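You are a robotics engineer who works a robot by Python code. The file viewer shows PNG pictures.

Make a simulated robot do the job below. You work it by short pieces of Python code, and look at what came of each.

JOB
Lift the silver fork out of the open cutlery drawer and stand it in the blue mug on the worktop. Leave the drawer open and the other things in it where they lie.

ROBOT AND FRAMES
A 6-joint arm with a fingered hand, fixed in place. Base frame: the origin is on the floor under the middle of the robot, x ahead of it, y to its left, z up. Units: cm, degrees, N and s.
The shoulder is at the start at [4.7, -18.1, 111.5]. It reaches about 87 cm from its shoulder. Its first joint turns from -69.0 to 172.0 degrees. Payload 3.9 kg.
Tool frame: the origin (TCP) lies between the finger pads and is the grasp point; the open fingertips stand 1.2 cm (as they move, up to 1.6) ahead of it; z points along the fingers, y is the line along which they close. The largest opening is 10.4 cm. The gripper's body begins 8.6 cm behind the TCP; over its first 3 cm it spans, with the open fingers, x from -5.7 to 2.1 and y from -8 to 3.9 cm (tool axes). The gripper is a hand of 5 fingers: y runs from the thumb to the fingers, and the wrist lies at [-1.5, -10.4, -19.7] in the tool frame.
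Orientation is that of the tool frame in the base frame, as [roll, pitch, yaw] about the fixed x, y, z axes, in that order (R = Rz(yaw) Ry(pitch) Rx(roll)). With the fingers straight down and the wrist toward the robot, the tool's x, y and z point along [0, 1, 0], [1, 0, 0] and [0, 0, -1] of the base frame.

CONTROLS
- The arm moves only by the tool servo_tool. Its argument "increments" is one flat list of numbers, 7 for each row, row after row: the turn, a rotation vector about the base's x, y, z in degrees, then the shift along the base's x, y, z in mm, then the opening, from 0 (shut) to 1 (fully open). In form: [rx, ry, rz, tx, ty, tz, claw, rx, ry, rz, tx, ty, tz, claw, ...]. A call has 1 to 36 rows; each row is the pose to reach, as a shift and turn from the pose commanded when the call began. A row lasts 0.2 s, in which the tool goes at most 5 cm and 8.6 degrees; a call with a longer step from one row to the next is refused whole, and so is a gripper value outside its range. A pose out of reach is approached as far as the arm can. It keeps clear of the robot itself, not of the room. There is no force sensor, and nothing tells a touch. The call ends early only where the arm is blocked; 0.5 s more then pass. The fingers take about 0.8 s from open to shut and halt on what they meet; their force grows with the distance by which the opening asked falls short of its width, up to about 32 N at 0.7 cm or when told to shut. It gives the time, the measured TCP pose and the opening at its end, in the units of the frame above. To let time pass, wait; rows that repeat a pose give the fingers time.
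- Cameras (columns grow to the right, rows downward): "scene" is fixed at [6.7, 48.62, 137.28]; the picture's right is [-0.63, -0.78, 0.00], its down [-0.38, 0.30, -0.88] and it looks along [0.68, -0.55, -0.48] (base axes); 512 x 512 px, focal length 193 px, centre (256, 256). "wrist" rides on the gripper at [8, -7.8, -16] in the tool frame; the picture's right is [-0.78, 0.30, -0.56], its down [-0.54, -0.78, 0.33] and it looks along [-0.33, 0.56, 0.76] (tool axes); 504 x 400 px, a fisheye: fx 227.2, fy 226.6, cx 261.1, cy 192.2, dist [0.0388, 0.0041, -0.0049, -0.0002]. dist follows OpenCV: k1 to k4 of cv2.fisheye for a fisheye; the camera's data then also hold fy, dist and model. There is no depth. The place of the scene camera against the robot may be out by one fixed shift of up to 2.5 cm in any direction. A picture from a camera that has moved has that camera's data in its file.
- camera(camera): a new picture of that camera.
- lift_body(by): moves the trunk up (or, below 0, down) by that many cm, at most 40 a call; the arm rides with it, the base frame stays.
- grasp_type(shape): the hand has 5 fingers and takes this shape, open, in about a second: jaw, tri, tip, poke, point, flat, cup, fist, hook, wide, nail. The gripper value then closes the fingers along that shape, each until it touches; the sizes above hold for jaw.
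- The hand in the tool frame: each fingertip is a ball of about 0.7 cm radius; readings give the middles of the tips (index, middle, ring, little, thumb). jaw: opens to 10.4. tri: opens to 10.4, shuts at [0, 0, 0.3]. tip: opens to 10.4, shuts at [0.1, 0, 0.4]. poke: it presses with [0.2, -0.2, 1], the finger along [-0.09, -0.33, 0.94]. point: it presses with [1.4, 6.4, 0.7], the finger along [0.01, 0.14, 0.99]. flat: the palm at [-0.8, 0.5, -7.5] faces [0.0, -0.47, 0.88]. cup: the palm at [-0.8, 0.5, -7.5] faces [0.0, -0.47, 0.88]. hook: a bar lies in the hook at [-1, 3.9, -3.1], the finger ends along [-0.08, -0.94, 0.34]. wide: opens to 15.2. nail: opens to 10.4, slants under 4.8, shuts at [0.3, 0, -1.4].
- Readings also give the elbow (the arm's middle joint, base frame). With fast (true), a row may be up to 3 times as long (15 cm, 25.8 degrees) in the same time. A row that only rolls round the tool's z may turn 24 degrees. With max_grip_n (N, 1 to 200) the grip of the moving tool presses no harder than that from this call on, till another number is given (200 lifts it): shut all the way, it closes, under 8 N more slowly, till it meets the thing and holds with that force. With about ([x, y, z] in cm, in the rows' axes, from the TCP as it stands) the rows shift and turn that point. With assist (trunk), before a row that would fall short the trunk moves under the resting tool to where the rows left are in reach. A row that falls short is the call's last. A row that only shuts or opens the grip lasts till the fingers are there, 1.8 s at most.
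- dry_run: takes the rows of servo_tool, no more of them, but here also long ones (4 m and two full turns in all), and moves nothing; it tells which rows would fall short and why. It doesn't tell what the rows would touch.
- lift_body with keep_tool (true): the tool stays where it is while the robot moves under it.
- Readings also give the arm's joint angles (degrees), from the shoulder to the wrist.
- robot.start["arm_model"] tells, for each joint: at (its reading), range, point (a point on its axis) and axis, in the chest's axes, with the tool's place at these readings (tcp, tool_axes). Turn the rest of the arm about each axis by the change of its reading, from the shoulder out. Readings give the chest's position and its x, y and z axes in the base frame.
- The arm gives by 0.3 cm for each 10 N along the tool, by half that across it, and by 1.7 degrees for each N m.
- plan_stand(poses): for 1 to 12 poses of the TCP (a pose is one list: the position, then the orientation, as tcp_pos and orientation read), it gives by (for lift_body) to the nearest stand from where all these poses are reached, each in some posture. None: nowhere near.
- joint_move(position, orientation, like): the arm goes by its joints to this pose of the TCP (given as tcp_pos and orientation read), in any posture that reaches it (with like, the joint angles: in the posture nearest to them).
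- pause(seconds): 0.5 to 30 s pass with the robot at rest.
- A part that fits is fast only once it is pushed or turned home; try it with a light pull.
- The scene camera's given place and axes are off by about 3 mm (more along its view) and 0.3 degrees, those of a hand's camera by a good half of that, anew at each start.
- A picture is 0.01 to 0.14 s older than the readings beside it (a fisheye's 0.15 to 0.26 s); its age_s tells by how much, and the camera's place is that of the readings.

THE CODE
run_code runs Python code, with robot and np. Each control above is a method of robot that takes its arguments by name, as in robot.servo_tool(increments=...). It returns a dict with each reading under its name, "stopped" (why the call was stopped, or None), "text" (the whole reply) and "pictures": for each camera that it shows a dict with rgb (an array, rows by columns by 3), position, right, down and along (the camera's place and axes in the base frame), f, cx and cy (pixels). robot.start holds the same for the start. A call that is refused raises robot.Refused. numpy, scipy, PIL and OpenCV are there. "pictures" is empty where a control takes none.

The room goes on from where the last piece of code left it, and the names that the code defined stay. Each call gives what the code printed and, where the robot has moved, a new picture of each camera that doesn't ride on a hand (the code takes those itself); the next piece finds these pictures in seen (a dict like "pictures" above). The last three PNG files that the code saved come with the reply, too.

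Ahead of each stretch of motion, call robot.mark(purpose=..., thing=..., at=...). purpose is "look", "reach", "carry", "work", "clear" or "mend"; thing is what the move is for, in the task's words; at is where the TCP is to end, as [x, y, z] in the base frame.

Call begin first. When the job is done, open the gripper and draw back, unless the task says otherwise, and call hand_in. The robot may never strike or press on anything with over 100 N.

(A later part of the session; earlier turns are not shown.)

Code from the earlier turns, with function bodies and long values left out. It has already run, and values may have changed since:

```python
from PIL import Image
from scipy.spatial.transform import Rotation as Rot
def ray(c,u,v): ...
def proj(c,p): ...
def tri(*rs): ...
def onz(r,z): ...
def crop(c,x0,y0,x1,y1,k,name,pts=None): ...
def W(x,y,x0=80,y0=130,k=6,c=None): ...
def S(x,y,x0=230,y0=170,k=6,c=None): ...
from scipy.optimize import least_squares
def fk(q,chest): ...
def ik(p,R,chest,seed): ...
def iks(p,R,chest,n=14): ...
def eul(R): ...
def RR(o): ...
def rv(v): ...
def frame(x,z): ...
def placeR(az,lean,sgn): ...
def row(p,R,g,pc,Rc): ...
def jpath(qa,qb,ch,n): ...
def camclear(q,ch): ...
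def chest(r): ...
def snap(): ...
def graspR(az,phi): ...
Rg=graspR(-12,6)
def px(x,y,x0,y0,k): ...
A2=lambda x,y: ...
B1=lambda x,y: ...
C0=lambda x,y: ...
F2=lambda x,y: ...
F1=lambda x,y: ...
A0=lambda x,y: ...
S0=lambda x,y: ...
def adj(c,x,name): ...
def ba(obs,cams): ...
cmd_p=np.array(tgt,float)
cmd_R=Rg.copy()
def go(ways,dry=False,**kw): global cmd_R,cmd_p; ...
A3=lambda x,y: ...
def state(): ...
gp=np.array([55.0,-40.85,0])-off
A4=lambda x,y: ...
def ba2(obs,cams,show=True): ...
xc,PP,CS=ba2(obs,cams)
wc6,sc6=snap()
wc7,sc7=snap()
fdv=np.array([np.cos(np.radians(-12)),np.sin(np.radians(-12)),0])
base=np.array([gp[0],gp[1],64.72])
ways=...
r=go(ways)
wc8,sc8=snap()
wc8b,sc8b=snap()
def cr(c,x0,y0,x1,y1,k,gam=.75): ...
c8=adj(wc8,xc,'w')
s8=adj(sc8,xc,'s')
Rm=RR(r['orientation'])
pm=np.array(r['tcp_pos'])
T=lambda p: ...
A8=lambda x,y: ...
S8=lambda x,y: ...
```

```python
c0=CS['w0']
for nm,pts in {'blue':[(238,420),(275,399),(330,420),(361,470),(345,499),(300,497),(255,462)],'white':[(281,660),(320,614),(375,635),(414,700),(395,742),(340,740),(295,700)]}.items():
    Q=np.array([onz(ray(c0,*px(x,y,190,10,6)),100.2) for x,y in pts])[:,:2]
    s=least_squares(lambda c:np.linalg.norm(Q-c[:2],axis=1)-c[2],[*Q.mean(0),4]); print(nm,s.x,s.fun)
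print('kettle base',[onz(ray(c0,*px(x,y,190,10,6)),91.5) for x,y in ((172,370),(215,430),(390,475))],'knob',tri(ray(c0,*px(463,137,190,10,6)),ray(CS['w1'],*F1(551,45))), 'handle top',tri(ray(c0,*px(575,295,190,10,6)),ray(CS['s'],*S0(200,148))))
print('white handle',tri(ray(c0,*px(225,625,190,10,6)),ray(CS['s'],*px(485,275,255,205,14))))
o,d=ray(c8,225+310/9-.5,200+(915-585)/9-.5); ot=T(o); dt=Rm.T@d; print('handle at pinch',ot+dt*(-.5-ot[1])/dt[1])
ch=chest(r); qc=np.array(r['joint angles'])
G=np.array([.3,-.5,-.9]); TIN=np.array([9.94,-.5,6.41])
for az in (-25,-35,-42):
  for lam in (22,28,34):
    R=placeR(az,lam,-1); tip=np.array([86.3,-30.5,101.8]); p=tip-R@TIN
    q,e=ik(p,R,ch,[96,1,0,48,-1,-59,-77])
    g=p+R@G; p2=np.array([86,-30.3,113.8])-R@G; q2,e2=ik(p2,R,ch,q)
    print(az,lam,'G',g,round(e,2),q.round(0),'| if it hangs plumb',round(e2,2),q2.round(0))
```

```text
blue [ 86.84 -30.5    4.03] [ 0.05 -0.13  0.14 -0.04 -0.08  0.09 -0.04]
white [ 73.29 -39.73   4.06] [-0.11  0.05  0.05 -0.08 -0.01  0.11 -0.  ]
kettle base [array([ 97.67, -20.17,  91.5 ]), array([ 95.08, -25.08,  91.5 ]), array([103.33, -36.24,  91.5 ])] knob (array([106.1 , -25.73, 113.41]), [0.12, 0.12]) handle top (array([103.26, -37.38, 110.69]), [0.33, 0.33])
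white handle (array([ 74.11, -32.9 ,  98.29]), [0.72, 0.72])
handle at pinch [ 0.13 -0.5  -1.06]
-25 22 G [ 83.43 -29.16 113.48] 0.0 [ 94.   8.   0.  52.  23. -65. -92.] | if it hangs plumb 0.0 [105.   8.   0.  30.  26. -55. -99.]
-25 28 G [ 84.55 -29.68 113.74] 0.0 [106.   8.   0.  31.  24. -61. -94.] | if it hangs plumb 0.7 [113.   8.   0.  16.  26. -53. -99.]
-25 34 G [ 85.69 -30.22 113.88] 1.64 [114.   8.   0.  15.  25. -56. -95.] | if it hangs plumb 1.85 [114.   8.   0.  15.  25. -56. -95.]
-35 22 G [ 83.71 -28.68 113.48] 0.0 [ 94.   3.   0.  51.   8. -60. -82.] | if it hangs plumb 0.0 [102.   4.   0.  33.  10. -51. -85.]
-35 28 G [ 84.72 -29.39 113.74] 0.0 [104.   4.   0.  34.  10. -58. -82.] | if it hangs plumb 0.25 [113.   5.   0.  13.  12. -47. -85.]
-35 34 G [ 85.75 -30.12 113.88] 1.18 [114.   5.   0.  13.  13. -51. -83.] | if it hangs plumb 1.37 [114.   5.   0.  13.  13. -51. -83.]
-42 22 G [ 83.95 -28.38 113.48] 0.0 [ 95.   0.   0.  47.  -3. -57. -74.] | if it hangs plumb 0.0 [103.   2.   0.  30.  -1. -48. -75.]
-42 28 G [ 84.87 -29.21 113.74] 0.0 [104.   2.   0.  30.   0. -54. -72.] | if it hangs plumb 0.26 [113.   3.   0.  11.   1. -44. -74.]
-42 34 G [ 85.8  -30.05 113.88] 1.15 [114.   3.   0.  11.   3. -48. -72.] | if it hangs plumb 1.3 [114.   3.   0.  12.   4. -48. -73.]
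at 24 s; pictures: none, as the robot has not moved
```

```python
from scipy.interpolate import CubicSpline
from scipy.spatial.transform import Slerp
G=np.array([.2,-.5,-1.0])
Rp=placeR(-30,22,-1)
G0=cmd_p+cmd_R@G
ctrl=np.array([G0,[50.6,-39.5,85],[52,-38,97],[57,-35.3,108.5],[66,-32,114.8],[75.5,-29.5,116]])
u=np.r_[0,np.cumsum(np.linalg.norm(np.diff(ctrl,axis=0),axis=1))]; L=u[-1]; sp=CubicSpline(u/L,ctrl,bc_type='natural')
sl=Slerp([0,1],Rot.from_matrix([cmd_R,Rp]))
N=32
v=np.minimum(1,np.minimum(np.arange(1,N+1)/6.5,np.arange(N,0,-1)/6.5)); ss=np.cumsum(v)/v.sum()
ways=[];q=qc.copy()
for s_ in ss:
    a=np.clip(s_/.85,0,1); a=1-(1-a)**1.6
    R=sl(a).as_matrix(); p=sp(s_)-R@G; ways.append((p,R,0))
    q,e=ik(p,R,ch,q); print(sp(s_),'tines',p+R@TIN,round(e,2),q.round(0),camclear(q,ch))
print(L,go(ways,dry=True)['text'])
```

```text
[ 50.88 -40.26  75.02] tines [ 42.26 -38.42  66.53] 0.0 [ 36.  47.   0.  90.  82. -97. -71.] 3.6
[ 50.85 -40.22  75.68] tines [ 42.43 -38.39  66.99] 0.0 [ 35.  49.   0.  92.  83. -95. -70.] 3.9
[ 50.8  -40.15  76.67] tines [ 42.68 -38.36  67.68] 0.0 [ 33.  51.   0.  95.  84. -92. -69.] 4.3
[ 50.73 -40.06  77.98] tines [ 43.04 -38.33  68.63] 0.0 [ 31.  54.   0.  99.  86. -89. -67.] 4.9
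[ 50.66 -39.94  79.63] tines [ 43.49 -38.29  69.85] 0.0 [ 28.  58.   0. 103.  88. -83. -65.] 5.8
[ 50.61 -39.79  81.6 ] tines [ 44.08 -38.26  71.36] 0.0 [ 25.  64.   0. 108.  90. -76. -63.] 6.8
[ 50.59 -39.61  83.73] tines [ 44.76 -38.23  73.06] 0.0 [ 21.  72.   0. 112.  92. -67. -61.] 7.9
[ 50.62 -39.42  85.86] tines [ 45.5  -38.2   74.81] 0.0 [ 15.  83.   0. 116.  96. -54. -59.] 9.1
[ 50.72 -39.2   87.99] tines [ 46.3  -38.17  76.63] 0.49 [ 10.  93.   0. 118. 100. -44. -58.] 9.8
[ 50.9  -38.97  90.11] tines [ 47.16 -38.12  78.49] 1.04 [ 14.  91.   0. 120.  95. -46. -54.] 9.8
[ 51.14 -38.7   92.23] tines [ 48.07 -38.06  80.4 ] 1.39 [ 17.  90.   0. 122.  90. -48. -50.] 9.7
[ 51.47 -38.41  94.33] tines [ 49.04 -37.97  82.34] 1.54 [ 20.  89.   0. 123.  85. -50. -46.] 9.7
[ 51.87 -38.09  96.43] tines [ 50.08 -37.86  84.32] 1.5 [ 23.  87.   0. 125.  81. -51. -43.] 9.7
[ 52.37 -37.74  98.51] tines [ 51.17 -37.72  86.33] 1.27 [ 26.  86.   0. 127.  77. -53. -41.] 9.7
[ 52.96 -37.36 100.56] tines [ 52.33 -37.54  88.34] 0.86 [ 28.  85.   0. 128.  74. -53. -39.] 9.8
[ 53.67 -36.94 102.56] tines [ 53.57 -37.32  90.33] 0.29 [ 30.  84.   0. 129.  71. -53. -38.] 9.8
[ 54.52 -36.48 104.49] tines [ 54.91 -37.05  92.28] 0.0 [ 22.  98.   0. 129.  68. -38. -30.] 10.4
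[ 55.51 -35.98 106.34] tines [ 56.36 -36.74  94.15] 0.0 [ 17. 107.   0. 128.  63. -29. -20.] 10.5
[ 56.67 -35.45 108.07] tines [ 57.93 -36.38  95.93] 0.0 [ 14. 114.   0. 126.  56. -23. -10.] 10.5
[ 58.01 -34.87 109.67] tines [ 59.65 -35.96  97.59] 0.0 [ 10. 120.   0. 123.  46. -18.   1.] 10.4
[ 59.51 -34.26 111.12] tines [ 61.49 -35.5   99.11] 0.0 [  7. 125.   0. 119.  34. -13.  16.] 10.3
[ 61.16 -33.63 112.4 ] tines [ 63.42 -34.99 100.45] 0.0 [  3. 130.   0. 113.  18.  -9.  35.] 10.1
[ 62.94 -32.99 113.49] tines [ 65.43 -34.47 101.6 ] 0.41 [  0. 135.   0. 104. -10.  -3.  67.] 10.0
[ 64.81 -32.37 114.37] tines [ 67.49 -33.93 102.53] 1.45 [ -2. 141.   0. 101. -19.  -4.  81.] 9.7
[ 66.76 -31.77 115.03] tines [ 69.54 -33.38 103.22] 2.15 [ -5. 147.   0.  96. -36.  -7. 104.] 9.2
[ 68.77 -31.21 115.46] tines [ 71.56 -32.82 103.66] 3.3 [ -7. 147.   0.  95. -37. -11. 104.] 8.8
[ 70.67 -30.7  115.72] tines [ 73.46 -32.31 103.91] 4.66 [ -9. 147.   0.  94. -43. -14. 111.] 8.3
[ 72.27 -30.3  115.85] tines [ 75.06 -31.91 104.05] 5.84 [-10. 147.   0.  92. -48. -17. 116.] 8.0
[ 73.56 -29.98 115.92] tines [ 76.35 -31.59 104.12] 6.8 [-12. 147.   0.  90. -52. -20. 120.] 7.7
[ 74.53 -29.74 115.96] tines [ 77.32 -31.35 104.16] 7.52 [-13. 147.   0.  89. -54. -21. 123.] 7.5
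[ 75.18 -29.58 115.99] tines [ 77.97 -31.19 104.18] 8.01 [-14. 147.   0.  89. -56. -22. 124.] 7.4
[ 75.5 -29.5 116. ] tines [ 78.29 -31.11 104.19] 8.26 [-14. 147.   0.  88. -57. -23. 125.] 7.4
56.709368739586274 would fall short: row 9, 10, 11, 12, 13, 14, 15, 16, 17 (row 9: the arm can't take that pose from this posture; short by 0.9 cm and 2.0 degrees; another posture of the arm reaches the last pose; with assist the robot looks for a place from which the rows are in reach)
fingertips at the last pose, as now bent (base frame): [[75.6, -28.5, 115.9], [72.4, -27.5, 118.6], [72.2, -27.7, 120.4], [72.1, -27.7, 121.7], [74.6, -30.0, 116.2]]
at 24 s; pictures: scene
```

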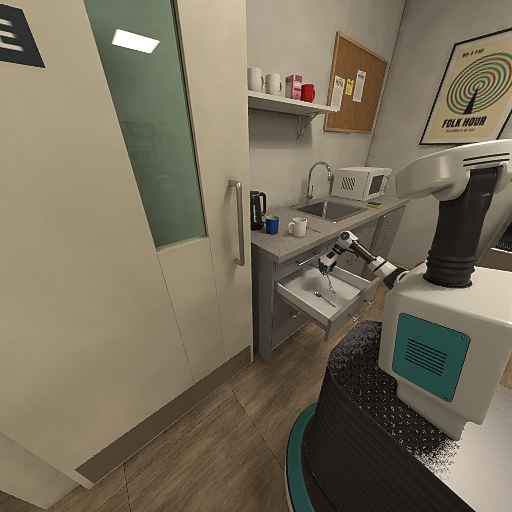

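```python
ctrl=np.array([G0,[51,-36.5,84],[52.5,-31.5,96],[57.5,-28.3,107.8],[66,-28,114.5],[75.5,-29,116]])
u=np.r_[0,np.cumsum(np.linalg.norm(np.diff(ctrl,axis=0),axis=1))]; L=u[-1]; sp=CubicSpline(u/L,ctrl,bc_type='natural')
ways=[];q=qc.copy()
for s_ in ss:
    a=np.clip(s_/.92,0,1); a=1-(1-a)**1.3
    R=sl(a).as_matrix(); p=sp(s_)-R@G; ways.append((p,R,0))
    q,e=ik(p,R,ch,q); print(sp(s_),'tines',p+R@TIN,round(e,2),q.round(0),camclear(q,ch),fk(q,ch)[2][3])
print(L,go(ways,dry=True)['text'])
```

```text
[ 50.9  -40.16  75.  ] tines [ 42.26 -38.32  66.54] 0.0 [ 36.  47.   0.  90.  82. -97. -71.] 3.5 [ 18.44 -42.4   86.73]
[ 50.9  -39.92  75.62] tines [ 42.4  -38.09  67.  ] 0.0 [ 35.  48.   0.  92.  83. -96. -69.] 3.7 [ 18.01 -42.77  86.94]
[ 50.89 -39.55  76.54] tines [ 42.63 -37.74  67.69] 0.0 [ 34.  50.   0.  95.  83. -94. -68.] 4.1 [ 17.4  -43.32  87.3 ]
[ 50.89 -39.06  77.76] tines [ 42.94 -37.29  68.63] 0.0 [ 33.  51.   0.  98.  84. -92. -66.] 4.5 [ 16.65 -44.03  87.85]
[ 50.9  -38.44  79.3 ] tines [ 43.34 -36.73  69.82] 0.0 [ 31.  54.   0. 102.  85. -88. -63.] 5.1 [ 15.81 -44.88  88.65]
[ 50.92 -37.7   81.13] tines [ 43.85 -36.07  71.28] 0.0 [ 30.  57.   0. 107.  86. -85. -61.] 5.8 [ 14.94 -45.83  89.72]
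[ 50.97 -36.87  83.12] tines [ 44.44 -35.34  72.88] 0.0 [ 28.  60.   0. 112.  85. -81. -57.] 6.5 [ 14.19 -46.73  90.96]
[ 51.05 -36.03  85.09] tines [ 45.08 -34.62  74.51] 0.0 [ 28.  62.   0. 116.  85. -77. -54.] 7.0 [ 13.66 -47.45  92.13]
[ 51.18 -35.18  87.06] tines [ 45.76 -33.9   76.16] 0.0 [ 28.  64.   0. 119.  83. -75. -51.] 7.5 [ 13.39 -47.95  93.07]
[ 51.36 -34.33  89.02] tines [ 46.5  -33.18  77.85] 0.0 [ 29.  65.   0. 123.  81. -74. -48.] 7.8 [ 13.46 -48.15  93.58]
[ 51.6  -33.49  90.99] tines [ 47.3  -32.49  79.57] 0.0 [ 30.  64.   0. 125.  78. -75. -45.] 7.9 [ 13.97 -47.98  93.46]
[ 51.9  -32.68  92.95] tines [ 48.16 -31.83  81.33] 0.0 [ 33.  62.   0. 127.  75. -77. -43.] 7.9 [ 15.03 -47.36  92.71]
[ 52.27 -31.9   94.93] tines [ 49.08 -31.22  83.13] 0.0 [ 37.  58.   0. 129.  71. -81. -42.] 7.6 [ 16.69 -46.24  91.52]
[ 52.72 -31.17  96.92] tines [ 50.07 -30.66  84.98] 0.0 [ 41.  53.   0. 130.  67. -87. -42.] 7.2 [ 18.89 -44.62  90.22]
[ 53.25 -30.5   98.91] tines [ 51.15 -30.16  86.86] 0.0 [ 46.  47.   0. 131.  63. -93. -43.] 6.6 [ 21.48 -42.52  89.12]
[ 53.9  -29.89 100.89] tines [ 52.32 -29.73  88.76] 0.0 [ 50.  41.   0. 131.  58. -98. -44.] 6.0 [ 24.26 -40.03  88.41]
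[ 54.67 -29.35 102.84] tines [ 53.6  -29.37  90.65] 0.0 [  54.   35.    0.  130.   53. -103.  -47.] 5.2 [ 27.01 -37.29  88.2 ]
[ 55.58 -28.89 104.75] tines [ 55.02 -29.09  92.52] 0.0 [  58.   30.    0.  128.   47. -107.  -51.] 4.5 [ 29.52 -34.49  88.47]
[ 56.66 -28.51 106.58] tines [ 56.57 -28.9   94.35] 0.0 [  62.   24.    0.  126.   41. -110.  -55.] 3.8 [ 31.66 -31.84  89.13]
[ 57.91 -28.22 108.34] tines [ 58.29 -28.79  96.12] 0.0 [  66.   20.    0.  123.   36. -110.  -59.] 3.2 [ 33.39 -29.49  90.07]
[ 59.35 -28.02 109.98] tines [ 60.17 -28.77  97.79] 0.0 [  69.   17.    0.  120.   31. -110.  -63.] 2.8 [ 34.72 -27.54  91.13]
[ 60.96 -27.91 111.47] tines [ 62.2  -28.83  99.33] 0.0 [  71.   14.    0.  116.   27. -108.  -67.] 2.8 [ 35.73 -25.99  92.2 ]
[ 62.71 -27.88 112.78] tines [ 64.33 -28.97 100.7 ] 0.0 [  73.   12.    0.  112.   23. -105.  -70.] 3.0 [ 36.49 -24.79  93.23]
[ 64.57 -27.93 113.87] tines [ 66.56 -29.17 101.86] 0.0 [  75.   10.    0.  108.   21. -102.  -73.] 3.5 [ 37.05 -23.9   94.16]
[ 66.54 -28.04 114.7 ] tines [ 68.85 -29.42 102.76] 0.0 [ 77.   9.   0. 104.  19. -98. -75.] 4.1 [ 37.48 -23.24  94.98]
[ 68.59 -28.21 115.26] tines [ 71.17 -29.72 103.39] 0.0 [ 78.   8.   0.  99.  17. -94. -77.] 4.8 [ 37.81 -22.78  95.75]
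[ 70.53 -28.41 115.6 ] tines [ 73.29 -30.01 103.79] 0.0 [ 80.   8.   0.  94.  16. -90. -79.] 5.5 [ 38.1  -22.48  96.51]
[ 72.17 -28.59 115.78] tines [ 74.96 -30.2  103.97] 0.0 [ 81.   7.   0.  90.  16. -87. -80.] 5.9 [ 38.38 -22.35  97.41]
[ 73.5  -28.75 115.88] tines [ 76.29 -30.36 104.08] 0.0 [ 83.   7.   0.  86.  16. -85. -80.] 6.3 [ 38.59 -22.26  98.19]
[ 74.5  -28.88 115.94] tines [ 77.29 -30.49 104.14] 0.0 [ 84.   7.   0.  83.  16. -83. -81.] 6.5 [ 38.75 -22.2   98.82]
[ 75.17 -28.96 115.98] tines [ 77.96 -30.57 104.18] 0.0 [ 85.   7.   0.  81.  16. -82. -82.] 6.7 [ 38.85 -22.17  99.26]
[ 75.5 -29.  116. ] tines [ 78.29 -30.61 104.19] 0.0 [ 85.   7.   0.  80.  16. -81. -82.] 6.8 [ 38.9  -22.15  99.48]
56.83938128389539 every row is in reach
fingertips at the last pose, as now bent (base frame): [[75.6, -28.0, 115.9], [72.4, -27.0, 118.6], [72.2, -27.2, 120.4], [72.1, -27.2, 121.7], [74.6, -29.5, 116.2]]
at 24 s; pictures: scene
```

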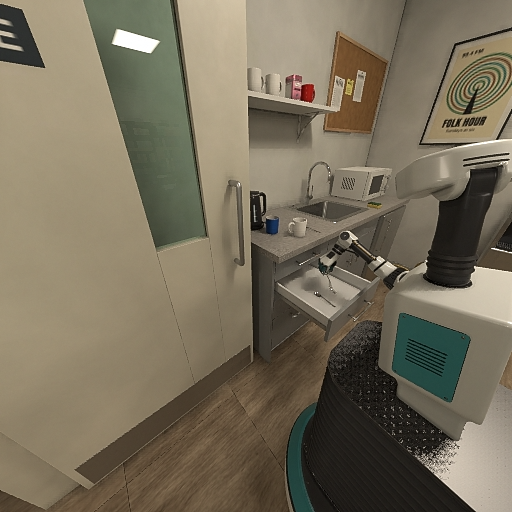

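```python
def mk(fa):
    ways=[];q=qc.copy();Q=[];C=[];E=[]
    for s_ in ss:
        R=sl(float(np.clip(fa(s_),0,1))).as_matrix(); p=sp(s_)-R@G; ways.append((p,R,0))
        q,e=ik(p,R,ch,q);Q.append(q);C.append(camclear(q,ch));E.append(e)
    Q=np.array(Q);return ways,Q,np.array(C),max(E)
best=None
for end in (.62,.68,.74,.8):
    fa=lambda s_:(lambda t:.5*t+.5*t*t*(3-2*t))(min(1,s_/end))
    ways,Q,C,E=mk(fa); print(end,round(E,2),'q2max',Q[:,1].max().round(),'q6min',Q[:,5].min().round(),'cam',C[5:].min(),'dq',np.abs(np.diff(Q,axis=0)).max().round(1))
    if best is None and E<.01 and Q[:,1].max()<72 and C[5:].min()>=3.8: best=(end,ways)
print(best and best[0])
if best:
    d=go(best[1],dry=True); print(d['text'])
    if d['text'].startswith('every row'):
        r=go(best[1]); print(r['text'])
        wc9,sc9=snap()
        Image.fromarray(wc9['rgb']).resize((1260,1000),Image.LANCZOS).save('w.png')
        crop(sc9,245,150,355,250,10,'s.png')
```

```text
0.62 0.0 q2max 73.0 q6min -102.0 cam 3.6 dq 9.0
0.68 0.0 q2max 67.0 q6min -102.0 cam 3.6 dq 7.8
0.74 0.0 q2max 63.0 q6min -105.0 cam 3.4 dq 7.0
0.8 0.0 q2max 61.0 q6min -108.0 cam 3.1 dq 6.5
None
at 24 s; pictures: none, as the robot has not moved
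```

```python
end=.68
ways,Q,C,E=mk(lambda s_:(lambda t:.5*t+.5*t*t*(3-2*t))(min(1,s_/end)))
print(np.array([p+R@TIN for p,R,g in ways])[12:26])
d=go(ways,dry=True); print(d['text'])
if d['text'].startswith('every row'):
    r=go(ways); print(r['text'])
    wc9,sc9=snap()
    Image.fromarray(wc9['rgb']).resize((1260,1000),Image.LANCZOS).save('w.png')
    crop(sc9,245,150,355,250,10,'s.png')
```

```text
[[ 50.03 -31.52  82.9 ]
 [ 51.31 -31.07  84.76]
 [ 52.66 -30.69  86.69]
 [ 54.07 -30.38  88.67]
 [ 55.55 -30.12  90.66]
 [ 57.09 -29.93  92.65]
 [ 58.72 -29.79  94.59]
 [ 60.43 -29.7   96.45]
 [ 62.14 -29.63  98.17]
 [ 63.75 -29.52  99.66]
 [ 65.5  -29.49 100.97]
 [ 67.36 -29.54 102.06]
 [ 69.33 -29.65 102.89]
 [ 71.38 -29.82 103.45]]
every row is in reach
fingertips at the last pose, as now bent (base frame): [[75.6, -28.0, 115.9], [72.4, -27.0, 118.6], [72.2, -27.2, 120.4], [72.1, -27.2, 121.7], [74.6, -29.5, 116.2]]
t: 31.0
tcp_pos: [76.67, -29.14, 115.79]
orientation: [-179.7, 67.8, 150.1]
grip_width: 0.0
shape: nail
fingertips: [[0.37, 0.27, -1.41], [-0.8, -0.29, -5.43], [-2.41, -0.61, -6.08], [-3.59, -0.71, -6.62], [0.28, -1.25, -1.5]]
joint angles: [85.5, 6.6, 0.0, 79.9, 15.3, -81.6, -81.7]
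elbow: [38.92, -22.04, 99.87]
joints allow a turn about the tool's z of: [200.0, -80.0]
trunk travel left (down, up): [-17.5, 28.2]
chest position: [2.74, -0.21, 106.83]
chest axes: [[0.9782, 0.0005, -0.2077], [0.0, 1.0, 0.0024], [0.2077, -0.0023, 0.9782]]
at 31 s; pictures: scene, w.png, s.png
```

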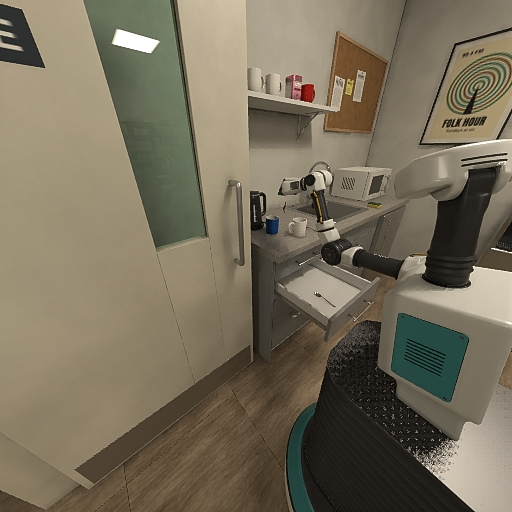

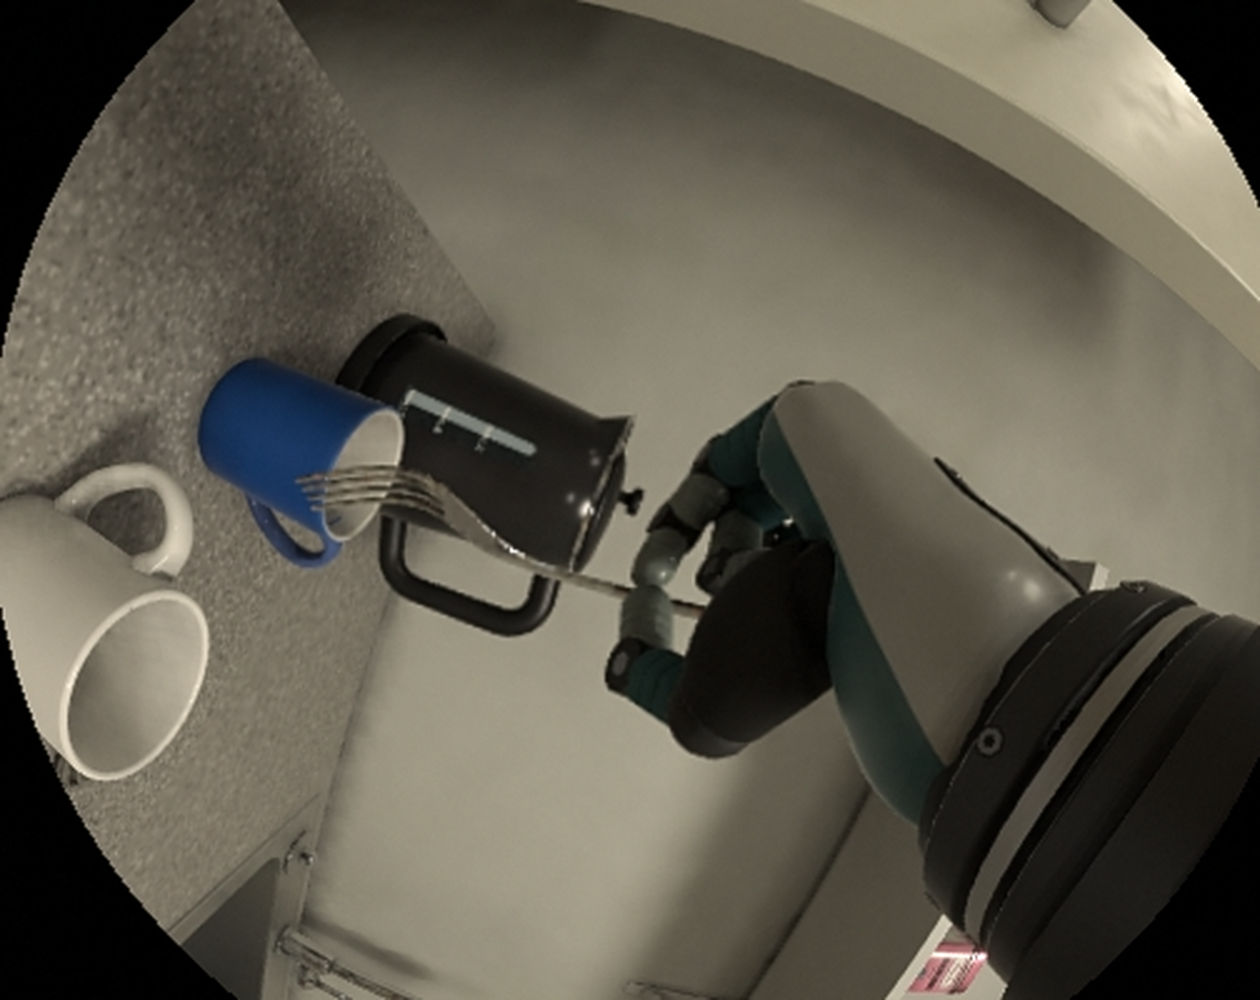

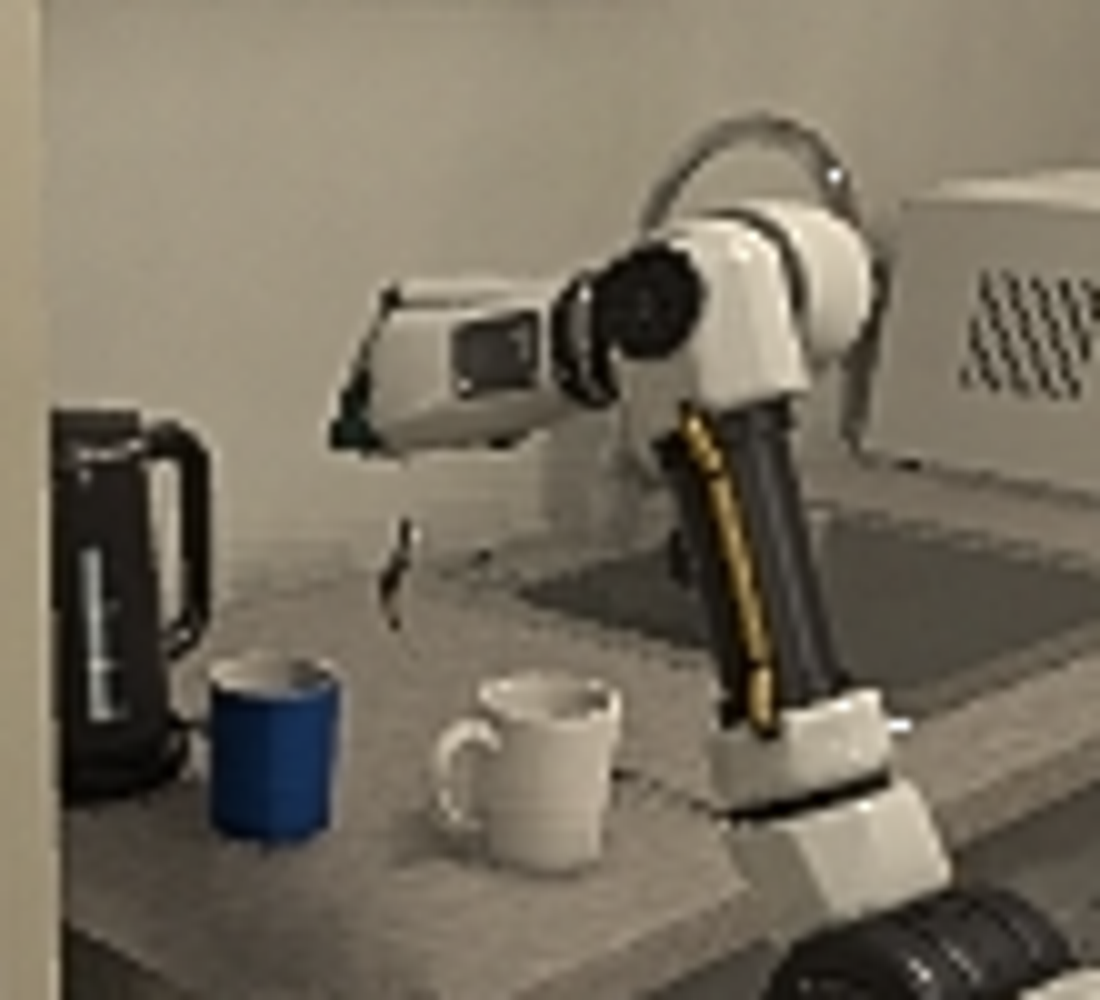

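```python
crop(wc9,70,135,290,260,6,'a.png')
crop(sc9,260,190,300,240,20,'b.png')
```

```text
at 31 s; pictures: a.png, b.png
```

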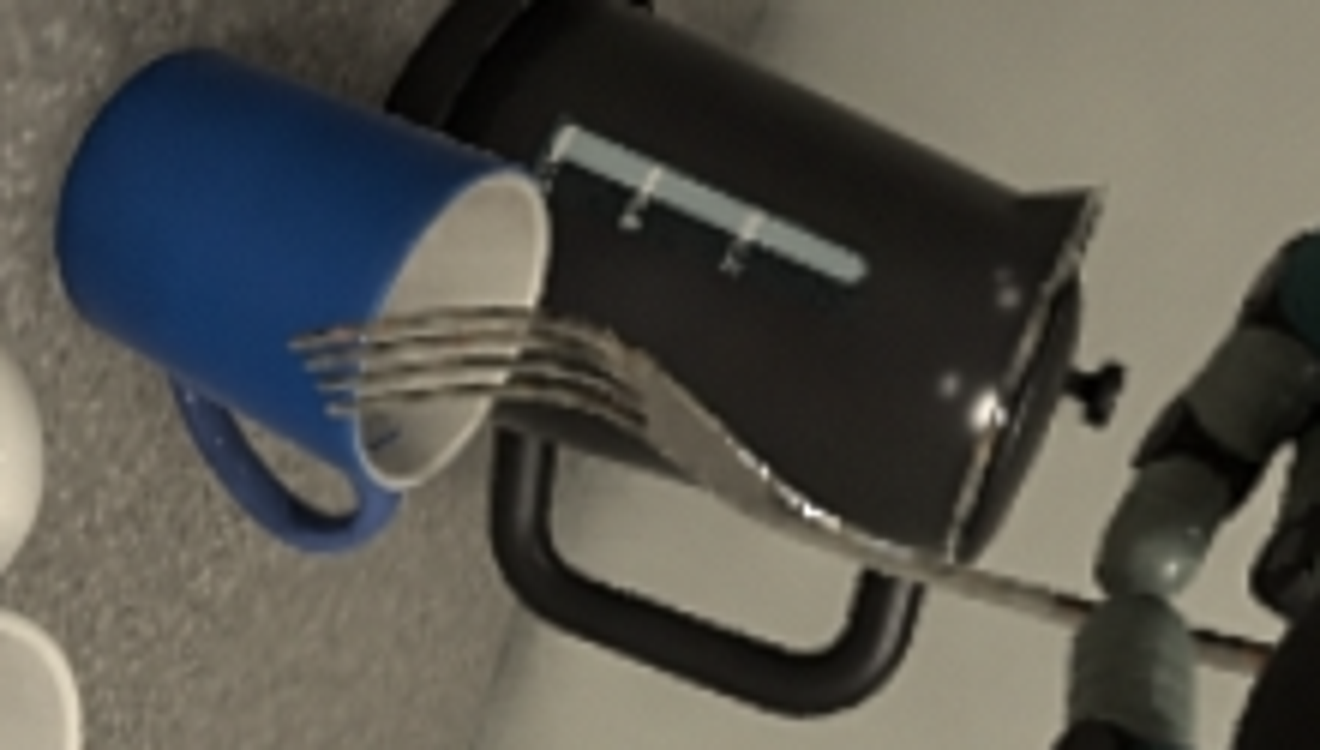

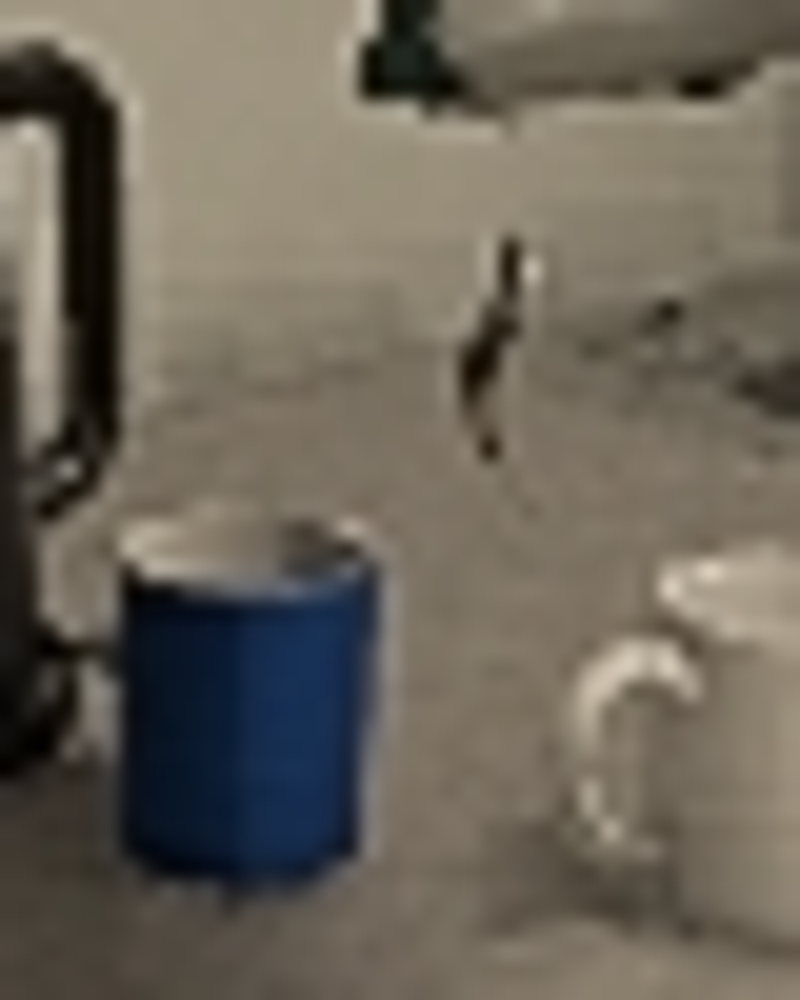

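```python
c9=adj(wc9,xc,'w'); s9=adj(sc9,xc,'s')
A9=lambda x,y:px(x,y,70,135,6); S9=lambda x,y:px(x,y,260,190,20)
rim9=[(505,171),(460,190),(415,245),(378,310),(356,420),(372,468),(405,486),(450,462),(492,410),(542,290),(549,230),(535,185)]
rim0=[(238,420),(275,399),(330,420),(361,470),(345,499),(300,497),(255,462)]
def f(c):
    out=[]
    for cam,pts in ((c9,[A9(*p) for p in rim9]),(CS['w0'],[px(x,y,190,10,6) for x,y in rim0])):
        th=np.linspace(0,2*np.pi,721); cir=np.array([proj(cam,[c[0]+c[3]*np.cos(t),c[1]+c[3]*np.sin(t),c[2]]) for t in th[::2]])
        for u_ in pts:
            a=cir[:-1];b=cir[1:];t=np.clip(((u_-a)*(b-a)).sum(1)/((b-a)**2).sum(1),0,1)
            out.append(np.linalg.norm(a+(b-a)*t[:,None]-u_,axis=1).min())
    return np.array(out)
s=least_squares(f,[86.8,-30.5,100.2,4],diff_step=1e-4); print('rim',s.x,s.fun); MUG=s.x
# foot of the mug
for zz in (90.8,91.2):
    Q=np.array([onz(ray(c9,*A9(*p)),zz) for p in ((57,245),(70,170),(110,100),(160,58),(72,305))])[:,:2]; print(zz,np.linalg.norm(Q-MUG[:2],axis=1))
Rm=RR(r['orientation']);pm=np.array(r['tcp_pos'])
for k,(a,b) in {'tines':((312,378),(492,470)),'head':((590,365),(472,380)),'neck':((830,527),(515,265))}.items():
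    p,e=tri(ray(c9,*A9(*a)),ray(s9,*S9(*b))); print(k,p,e,T(p))
print('pinch',pm+Rm@[.3,-.5,-1.2])
for a in ((290,345),(330,410)):
    o,d=ray(c9,*A9(*a)); print([ (o+d*t).round(1) for t in (16,17,18,19,20)])
```

```text
rim [ 86.2  -30.36 100.75   3.84] [0.23 0.17 0.23 0.23 0.09 0.68 0.23 0.09 0.19 0.2  0.18 0.21 0.33 0.38 0.21 0.36 0.69 0.83 0.39]
90.8 [3.15 2.93 2.97 3.27 3.58]
91.2 [3.46 3.36 3.36 3.49 3.65]
tines [ 76.38 -30.51 104.41] [0.93, 0.93] [10.37 -1.31  4.71]
head [ 76.31 -28.79 107.89] [0.2, 0.2] [7.5  0.14 2.53]
neck [ 75.63 -29.39 111.58] [0.36, 0.36] [ 4.19 -0.73  0.88]
pinch [ 75.36 -28.96 115.97]
[array([ 70.7, -29.3, 106.3]), array([ 71.6, -29.5, 105.7]), array([ 72.4, -29.7, 105.2]), array([ 73.3, -29.8, 104.7]), array([ 74.1, -30. , 104.2])]
[array([ 71. , -29.8, 106.9]), array([ 71.9, -30. , 106.4]), array([ 72.7, -30.2, 105.9]), array([ 73.6, -30.4, 105.4]), array([ 74.4, -30.6, 105. ])]
at 31 s; pictures: none, as the robot has not moved
```

```python
G=np.array([.3,-.5,-1.2]); G0=cmd_p+cmd_R@G; print(G0)
print('tip in scene crop',(proj(s9,[75.1,-30.5,104.1])+.5-[260,190])*20)
ctrl=np.array([G0,[80,-29.3,115.8],[84,-29.55,114.9],[85.8,-29.7,113.5]])
u=np.r_[0,np.cumsum(np.linalg.norm(np.diff(ctrl,axis=0),axis=1))]; sp=CubicSpline(u/u[-1],ctrl,bc_type='natural')
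def ease(N,k): 
    v=np.minimum(1,np.minimum(np.arange(1,N+1)/k,np.arange(N,0,-1)/k)); return np.cumsum(v)/v.sum()
ways=[(sp(s_)-Rp@G,Rp,0) for s_ in ease(11,4.5)]
ch=chest(r); q=np.array(r['joint angles'])
for p,R,g in ways:
    q,e=ik(p,R,ch,q); print(p+R@G,round(e,2),q.round(0))
d=go(ways,dry=True); print(d['text'])
if d['text'].startswith('every row'):
    robot.mark(purpose='carry',thing='silver fork',at=[86.8,-29.7,103.4])
    r=go(ways); print(r['text'])
    wc10,sc10=snap()
    crop(wc10,70,135,290,290,6,'a.png')
    crop(sc10,250,185,300,240,18,'b.png')
```

```text
[ 75.31 -28.89 115.98]
tip in scene crop [539.23 522.36]
[ 75.63 -28.92 115.97] 0.0 [ 85.   7.   0.  79.  16. -80. -82.]
[ 76.29 -28.98 115.96] 0.0 [ 86.   7.   0.  77.  16. -79. -82.]
[ 77.27 -29.08 115.93] 0.0 [ 87.   7.   0.  74.  16. -77. -83.]
[ 78.59 -29.19 115.88] 0.0 [ 89.   7.   0.  69.  16. -75. -84.]
[ 80.09 -29.31 115.79] 0.0 [ 91.   7.   0.  63.  16. -71. -85.]
[ 81.61 -29.4  115.64] 0.0 [ 94.   6.   0.  57.  16. -68. -86.]
[ 83.07 -29.49 115.3 ] 0.0 [ 96.   6.   0.  50.  16. -64. -88.]
[ 84.25 -29.57 114.75] 0.0 [ 99.   6.   0.  44.  17. -60. -89.]
[ 85.04 -29.63 114.16] 0.0 [100.   6.   0.  40.  17. -57. -90.]
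[ 85.55 -29.68 113.73] 0.0 [101.   6.   0.  37.  18. -55. -91.]
[ 85.8 -29.7 113.5] 0.0 [102.   6.   0.  35.  18. -54. -92.]
every row is in reach
fingertips at the last pose, as now bent (base frame): [[86.0, -29.0, 113.5], [82.9, -27.8, 116.1], [82.7, -28.0, 117.9], [82.5, -28.1, 119.2], [85.2, -30.2, 113.7]]
t: 34.3
tcp_pos: [87.13, -29.87, 113.33]
orientation: [-179.6, 67.9, 150.2]
grip_width: 0.0
shape: nail
fingertips: [[0.61, 0.2, -1.29], [-0.83, -0.26, -5.35], [-2.41, -0.61, -6.08], [-3.59, -0.71, -6.62], [0.28, -1.16, -1.51]]
joint angles: [101.5, 5.4, 0.0, 35.8, 16.9, -54.6, -90.9]
elbow: [39.24, -21.33, 109.34]
joints allow a turn about the tool's z of: [50.0, 0.0]
trunk travel left (down, up): [-17.5, 28.2]
chest position: [2.79, -0.21, 106.82]
chest axes: [[0.9781, 0.0005, -0.2082], [0.0, 1.0, 0.0024], [0.2082, -0.0023, 0.9781]]
at 34 s; pictures: scene, a.png, b.png
```

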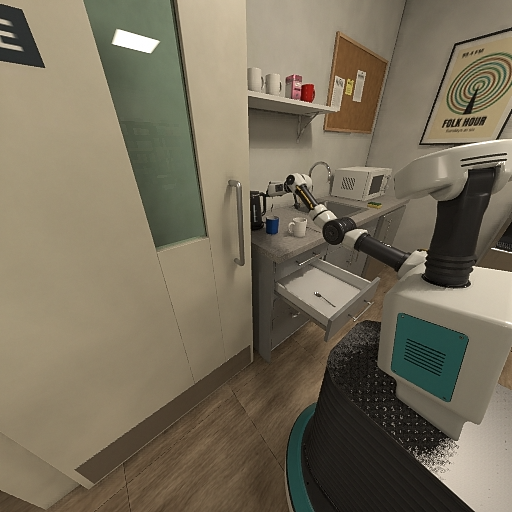

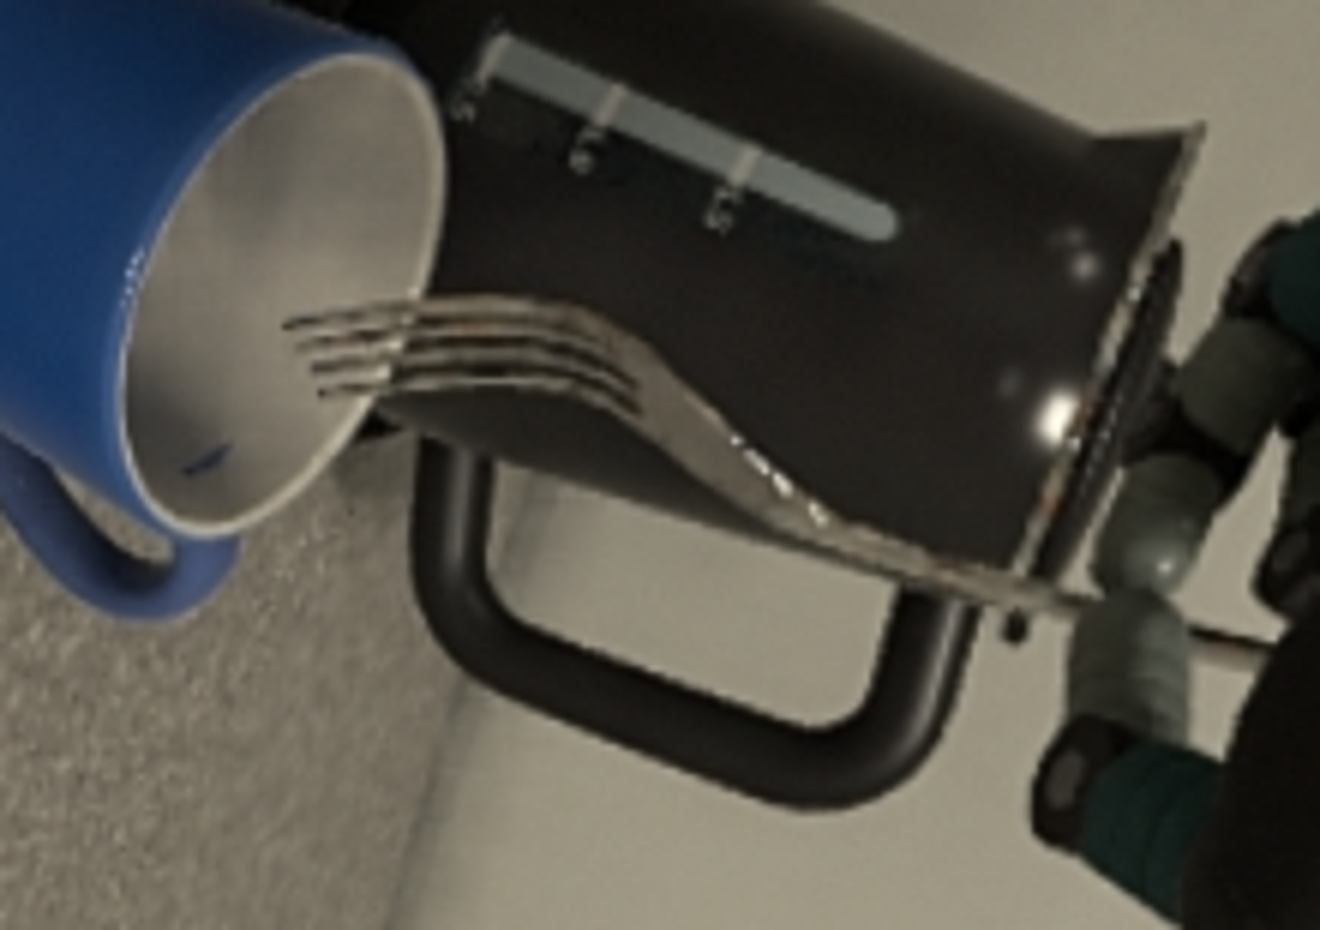

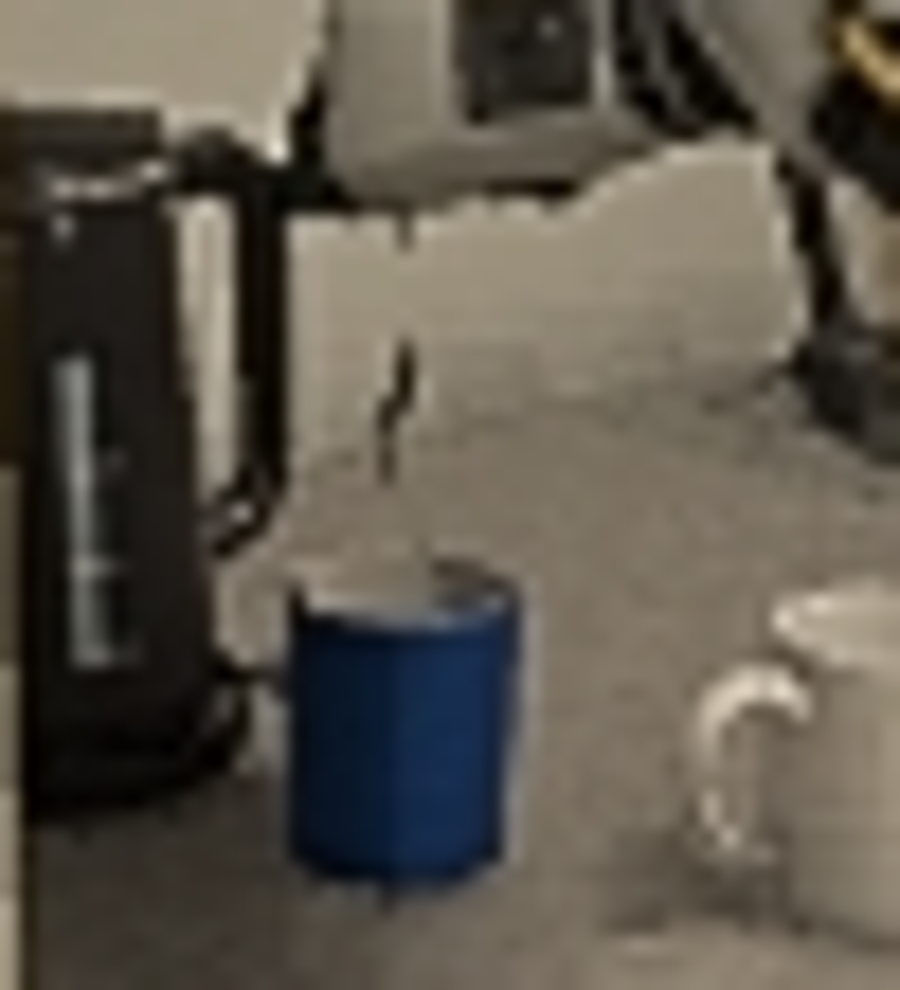

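```python
c10=adj(wc10,xc,'w')
rim10=[(360,52),(290,65),(215,130),(150,240),(117,380),(130,470),(165,520),(215,530),(280,500),(345,435),(425,260),(440,170),(420,90)]
def rimfit(sets,x0):
    def f(c):
        out=[]
        for cam,pts in sets:
            cir=np.array([proj(cam,[c[0]+c[3]*np.cos(t),c[1]+c[3]*np.sin(t),c[2]]) for t in np.linspace(0,2*np.pi,241)])
            for u_ in pts:
                a=cir[:-1];b=cir[1:];t=np.clip(((u_-a)*(b-a)).sum(1)/((b-a)**2).sum(1),0,1)
                out.append(np.linalg.norm(a+(b-a)*t[:,None]-u_,axis=1).min())
        return np.array(out)
    s=least_squares(f,x0,diff_step=1e-4); return s.x,s.fun.max()
print(rimfit([(c9,[A9(*p) for p in rim9]),(c10,[A9(*p) for p in rim10]),(CS['w0'],[px(x,y,190,10,6) for x,y in rim0])],MUG))
G0=cmd_p+cmd_R@G; G1=np.array([85.7,-29.65,103.5])
ways=[(G0+(G1-G0)*s_-Rp@G,Rp,0) for s_ in ease(11,4.5)]
d=go(ways,dry=True); print(d['text'])
if d['text'].startswith('every row'):
    r=go(ways); print(r['text'])
    wc11,sc11=snap()
    crop(wc11,90,135,310,290,6,'a.png')
    crop(sc11,250,190,320,245,15,'b.png')
```

```text
(array([ 85.82, -30.3 , 100.9 ,   3.75]), np.float64(0.935191366575358))
every row is in reach
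fingertips at the last pose, as now bent (base frame): [[85.8, -28.9, 103.4], [82.8, -27.8, 106.2], [82.6, -28.0, 107.9], [82.4, -28.0, 109.2], [85.1, -30.1, 103.6]]
t: 36.8
tcp_pos: [87.04, -29.79, 103.46]
orientation: [-179.6, 67.9, 150.2]
grip_width: 0.0
shape: nail
fingertips: [[0.61, 0.2, -1.29], [-0.83, -0.26, -5.35], [-2.41, -0.61, -6.08], [-3.59, -0.71, -6.62], [0.14, -1.16, -1.48]]
joint angles: [85.5, 5.8, 0.0, 50.0, 18.2, -52.8, -90.6]
elbow: [38.64, -21.61, 99.85]
joints allow a turn about the tool's z of: [40.0, -20.0]
trunk travel left (down, up): [-17.5, 28.2]
chest position: [2.72, -0.18, 106.83]
chest axes: [[0.9782, 0.0005, -0.2075], [0.0, 1.0, 0.0021], [0.2075, -0.002, 0.9782]]
at 37 s; pictures: scene, a.png, b.png
```

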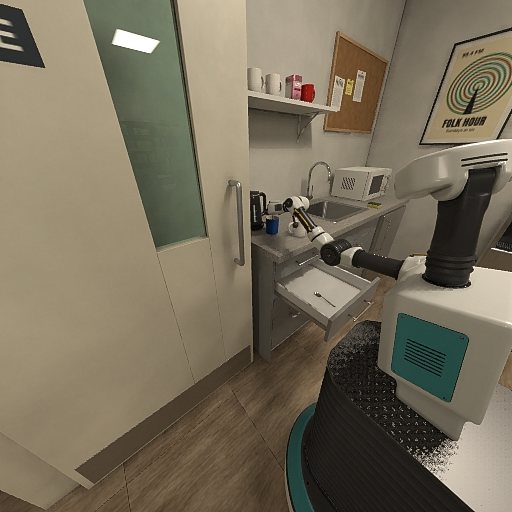

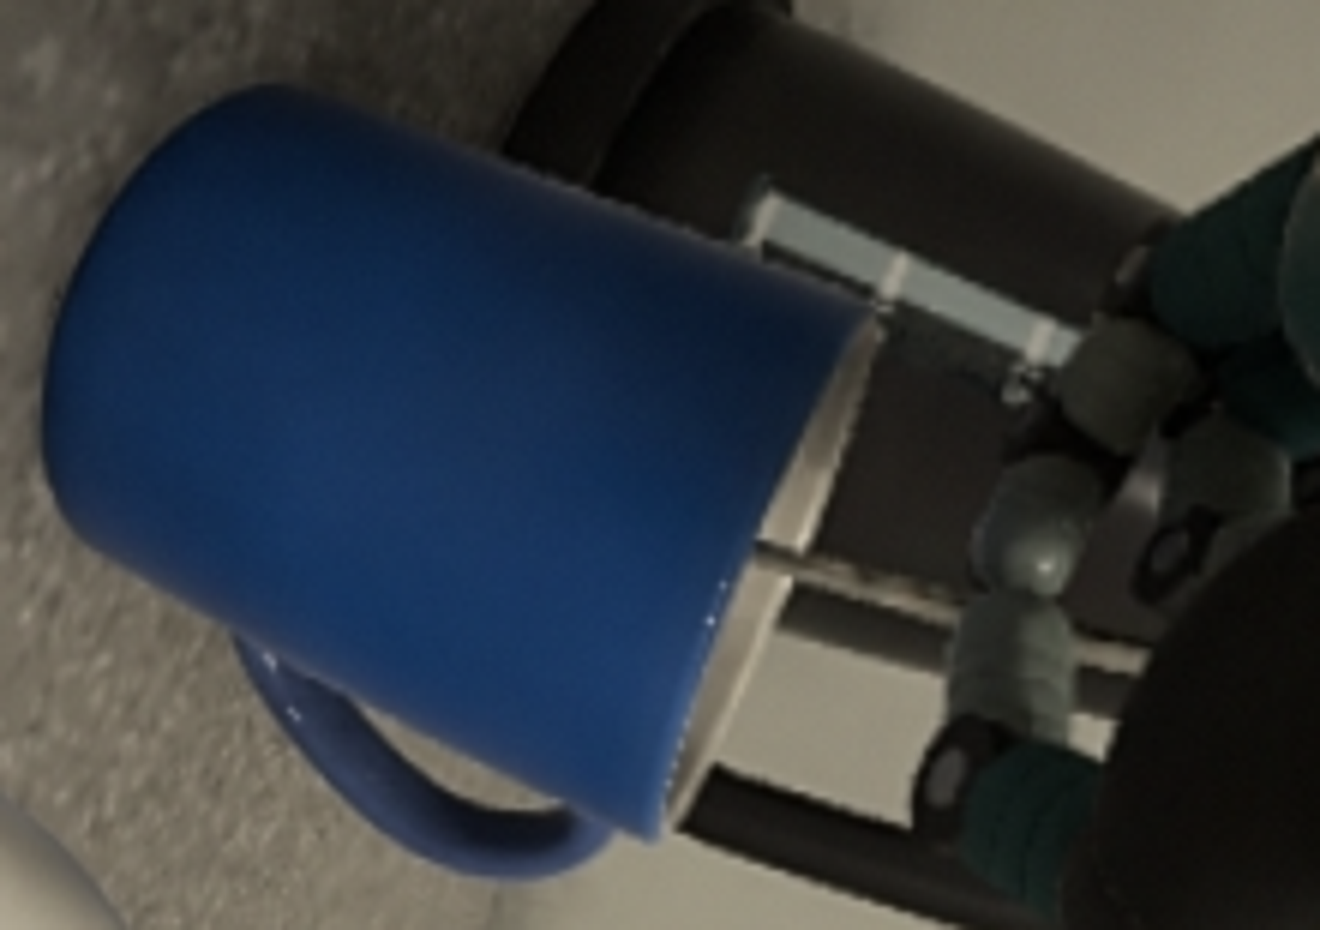

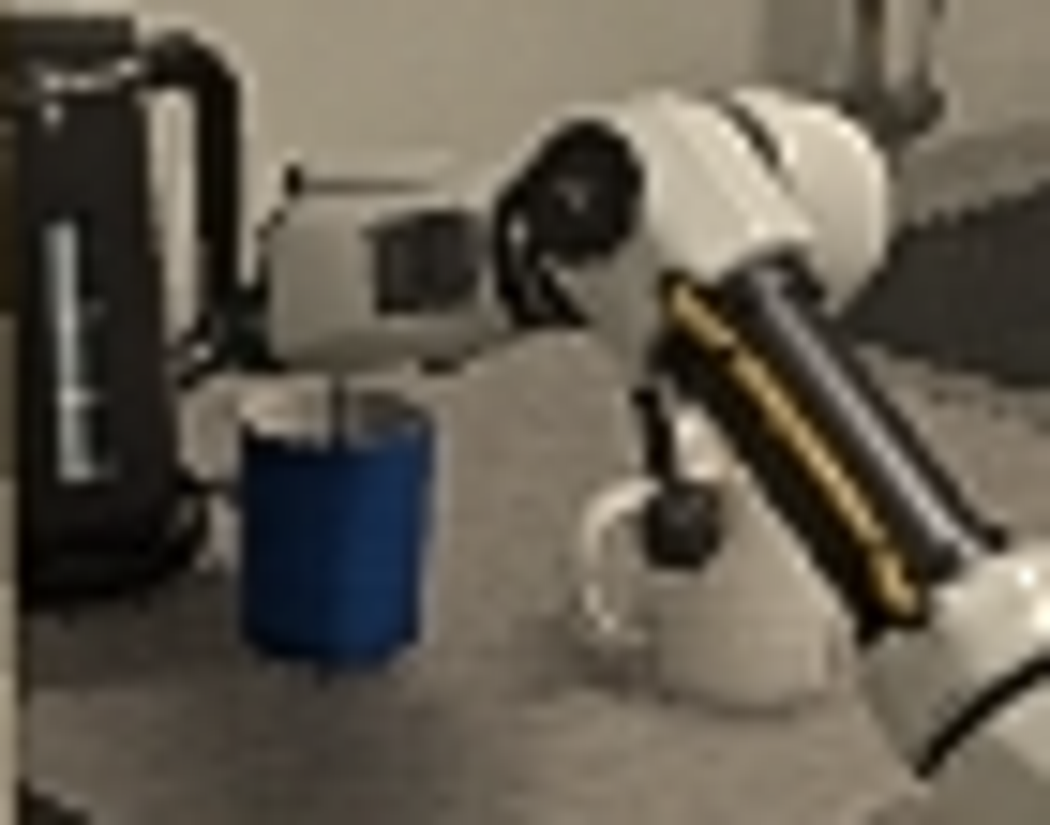

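```python
robot.mark(purpose='clear',thing='silver fork',at=[73,-23,114])
p=cmd_p.copy()
r=go([(p,Rp,g) for g in (.08,.18,.3,.42,.52,.6)]); print(r['text'])
wc12,sc12=snap()
crop(wc12,130,100,370,330,5,'a.png')
crop(sc12,250,190,320,245,15,'b.png')
```

```text
t: 40.3
tcp_pos: [86.98, -29.77, 103.38]
orientation: [-179.8, 67.7, 150.2]
grip_width: 6.24
shape: nail
fingertips: [[0.0, 3.77, -0.32], [-0.85, -0.41, -4.72], [-2.56, -0.73, -5.57], [-3.57, -0.88, -6.17], [-0.02, -3.92, -0.43]]
joint angles: [85.5, 5.8, 0.0, 50.0, 18.2, -52.8, -90.6]
elbow: [38.64, -21.61, 99.85]
joints allow a turn about the tool's z of: [40.0, -20.0]
trunk travel left (down, up): [-17.5, 28.2]
chest position: [2.77, -0.21, 106.82]
chest axes: [[0.9781, 0.0005, -0.208], [0.0, 1.0, 0.0023], [0.208, -0.0023, 0.9781]]
at 40 s; pictures: scene, a.png, b.png
```

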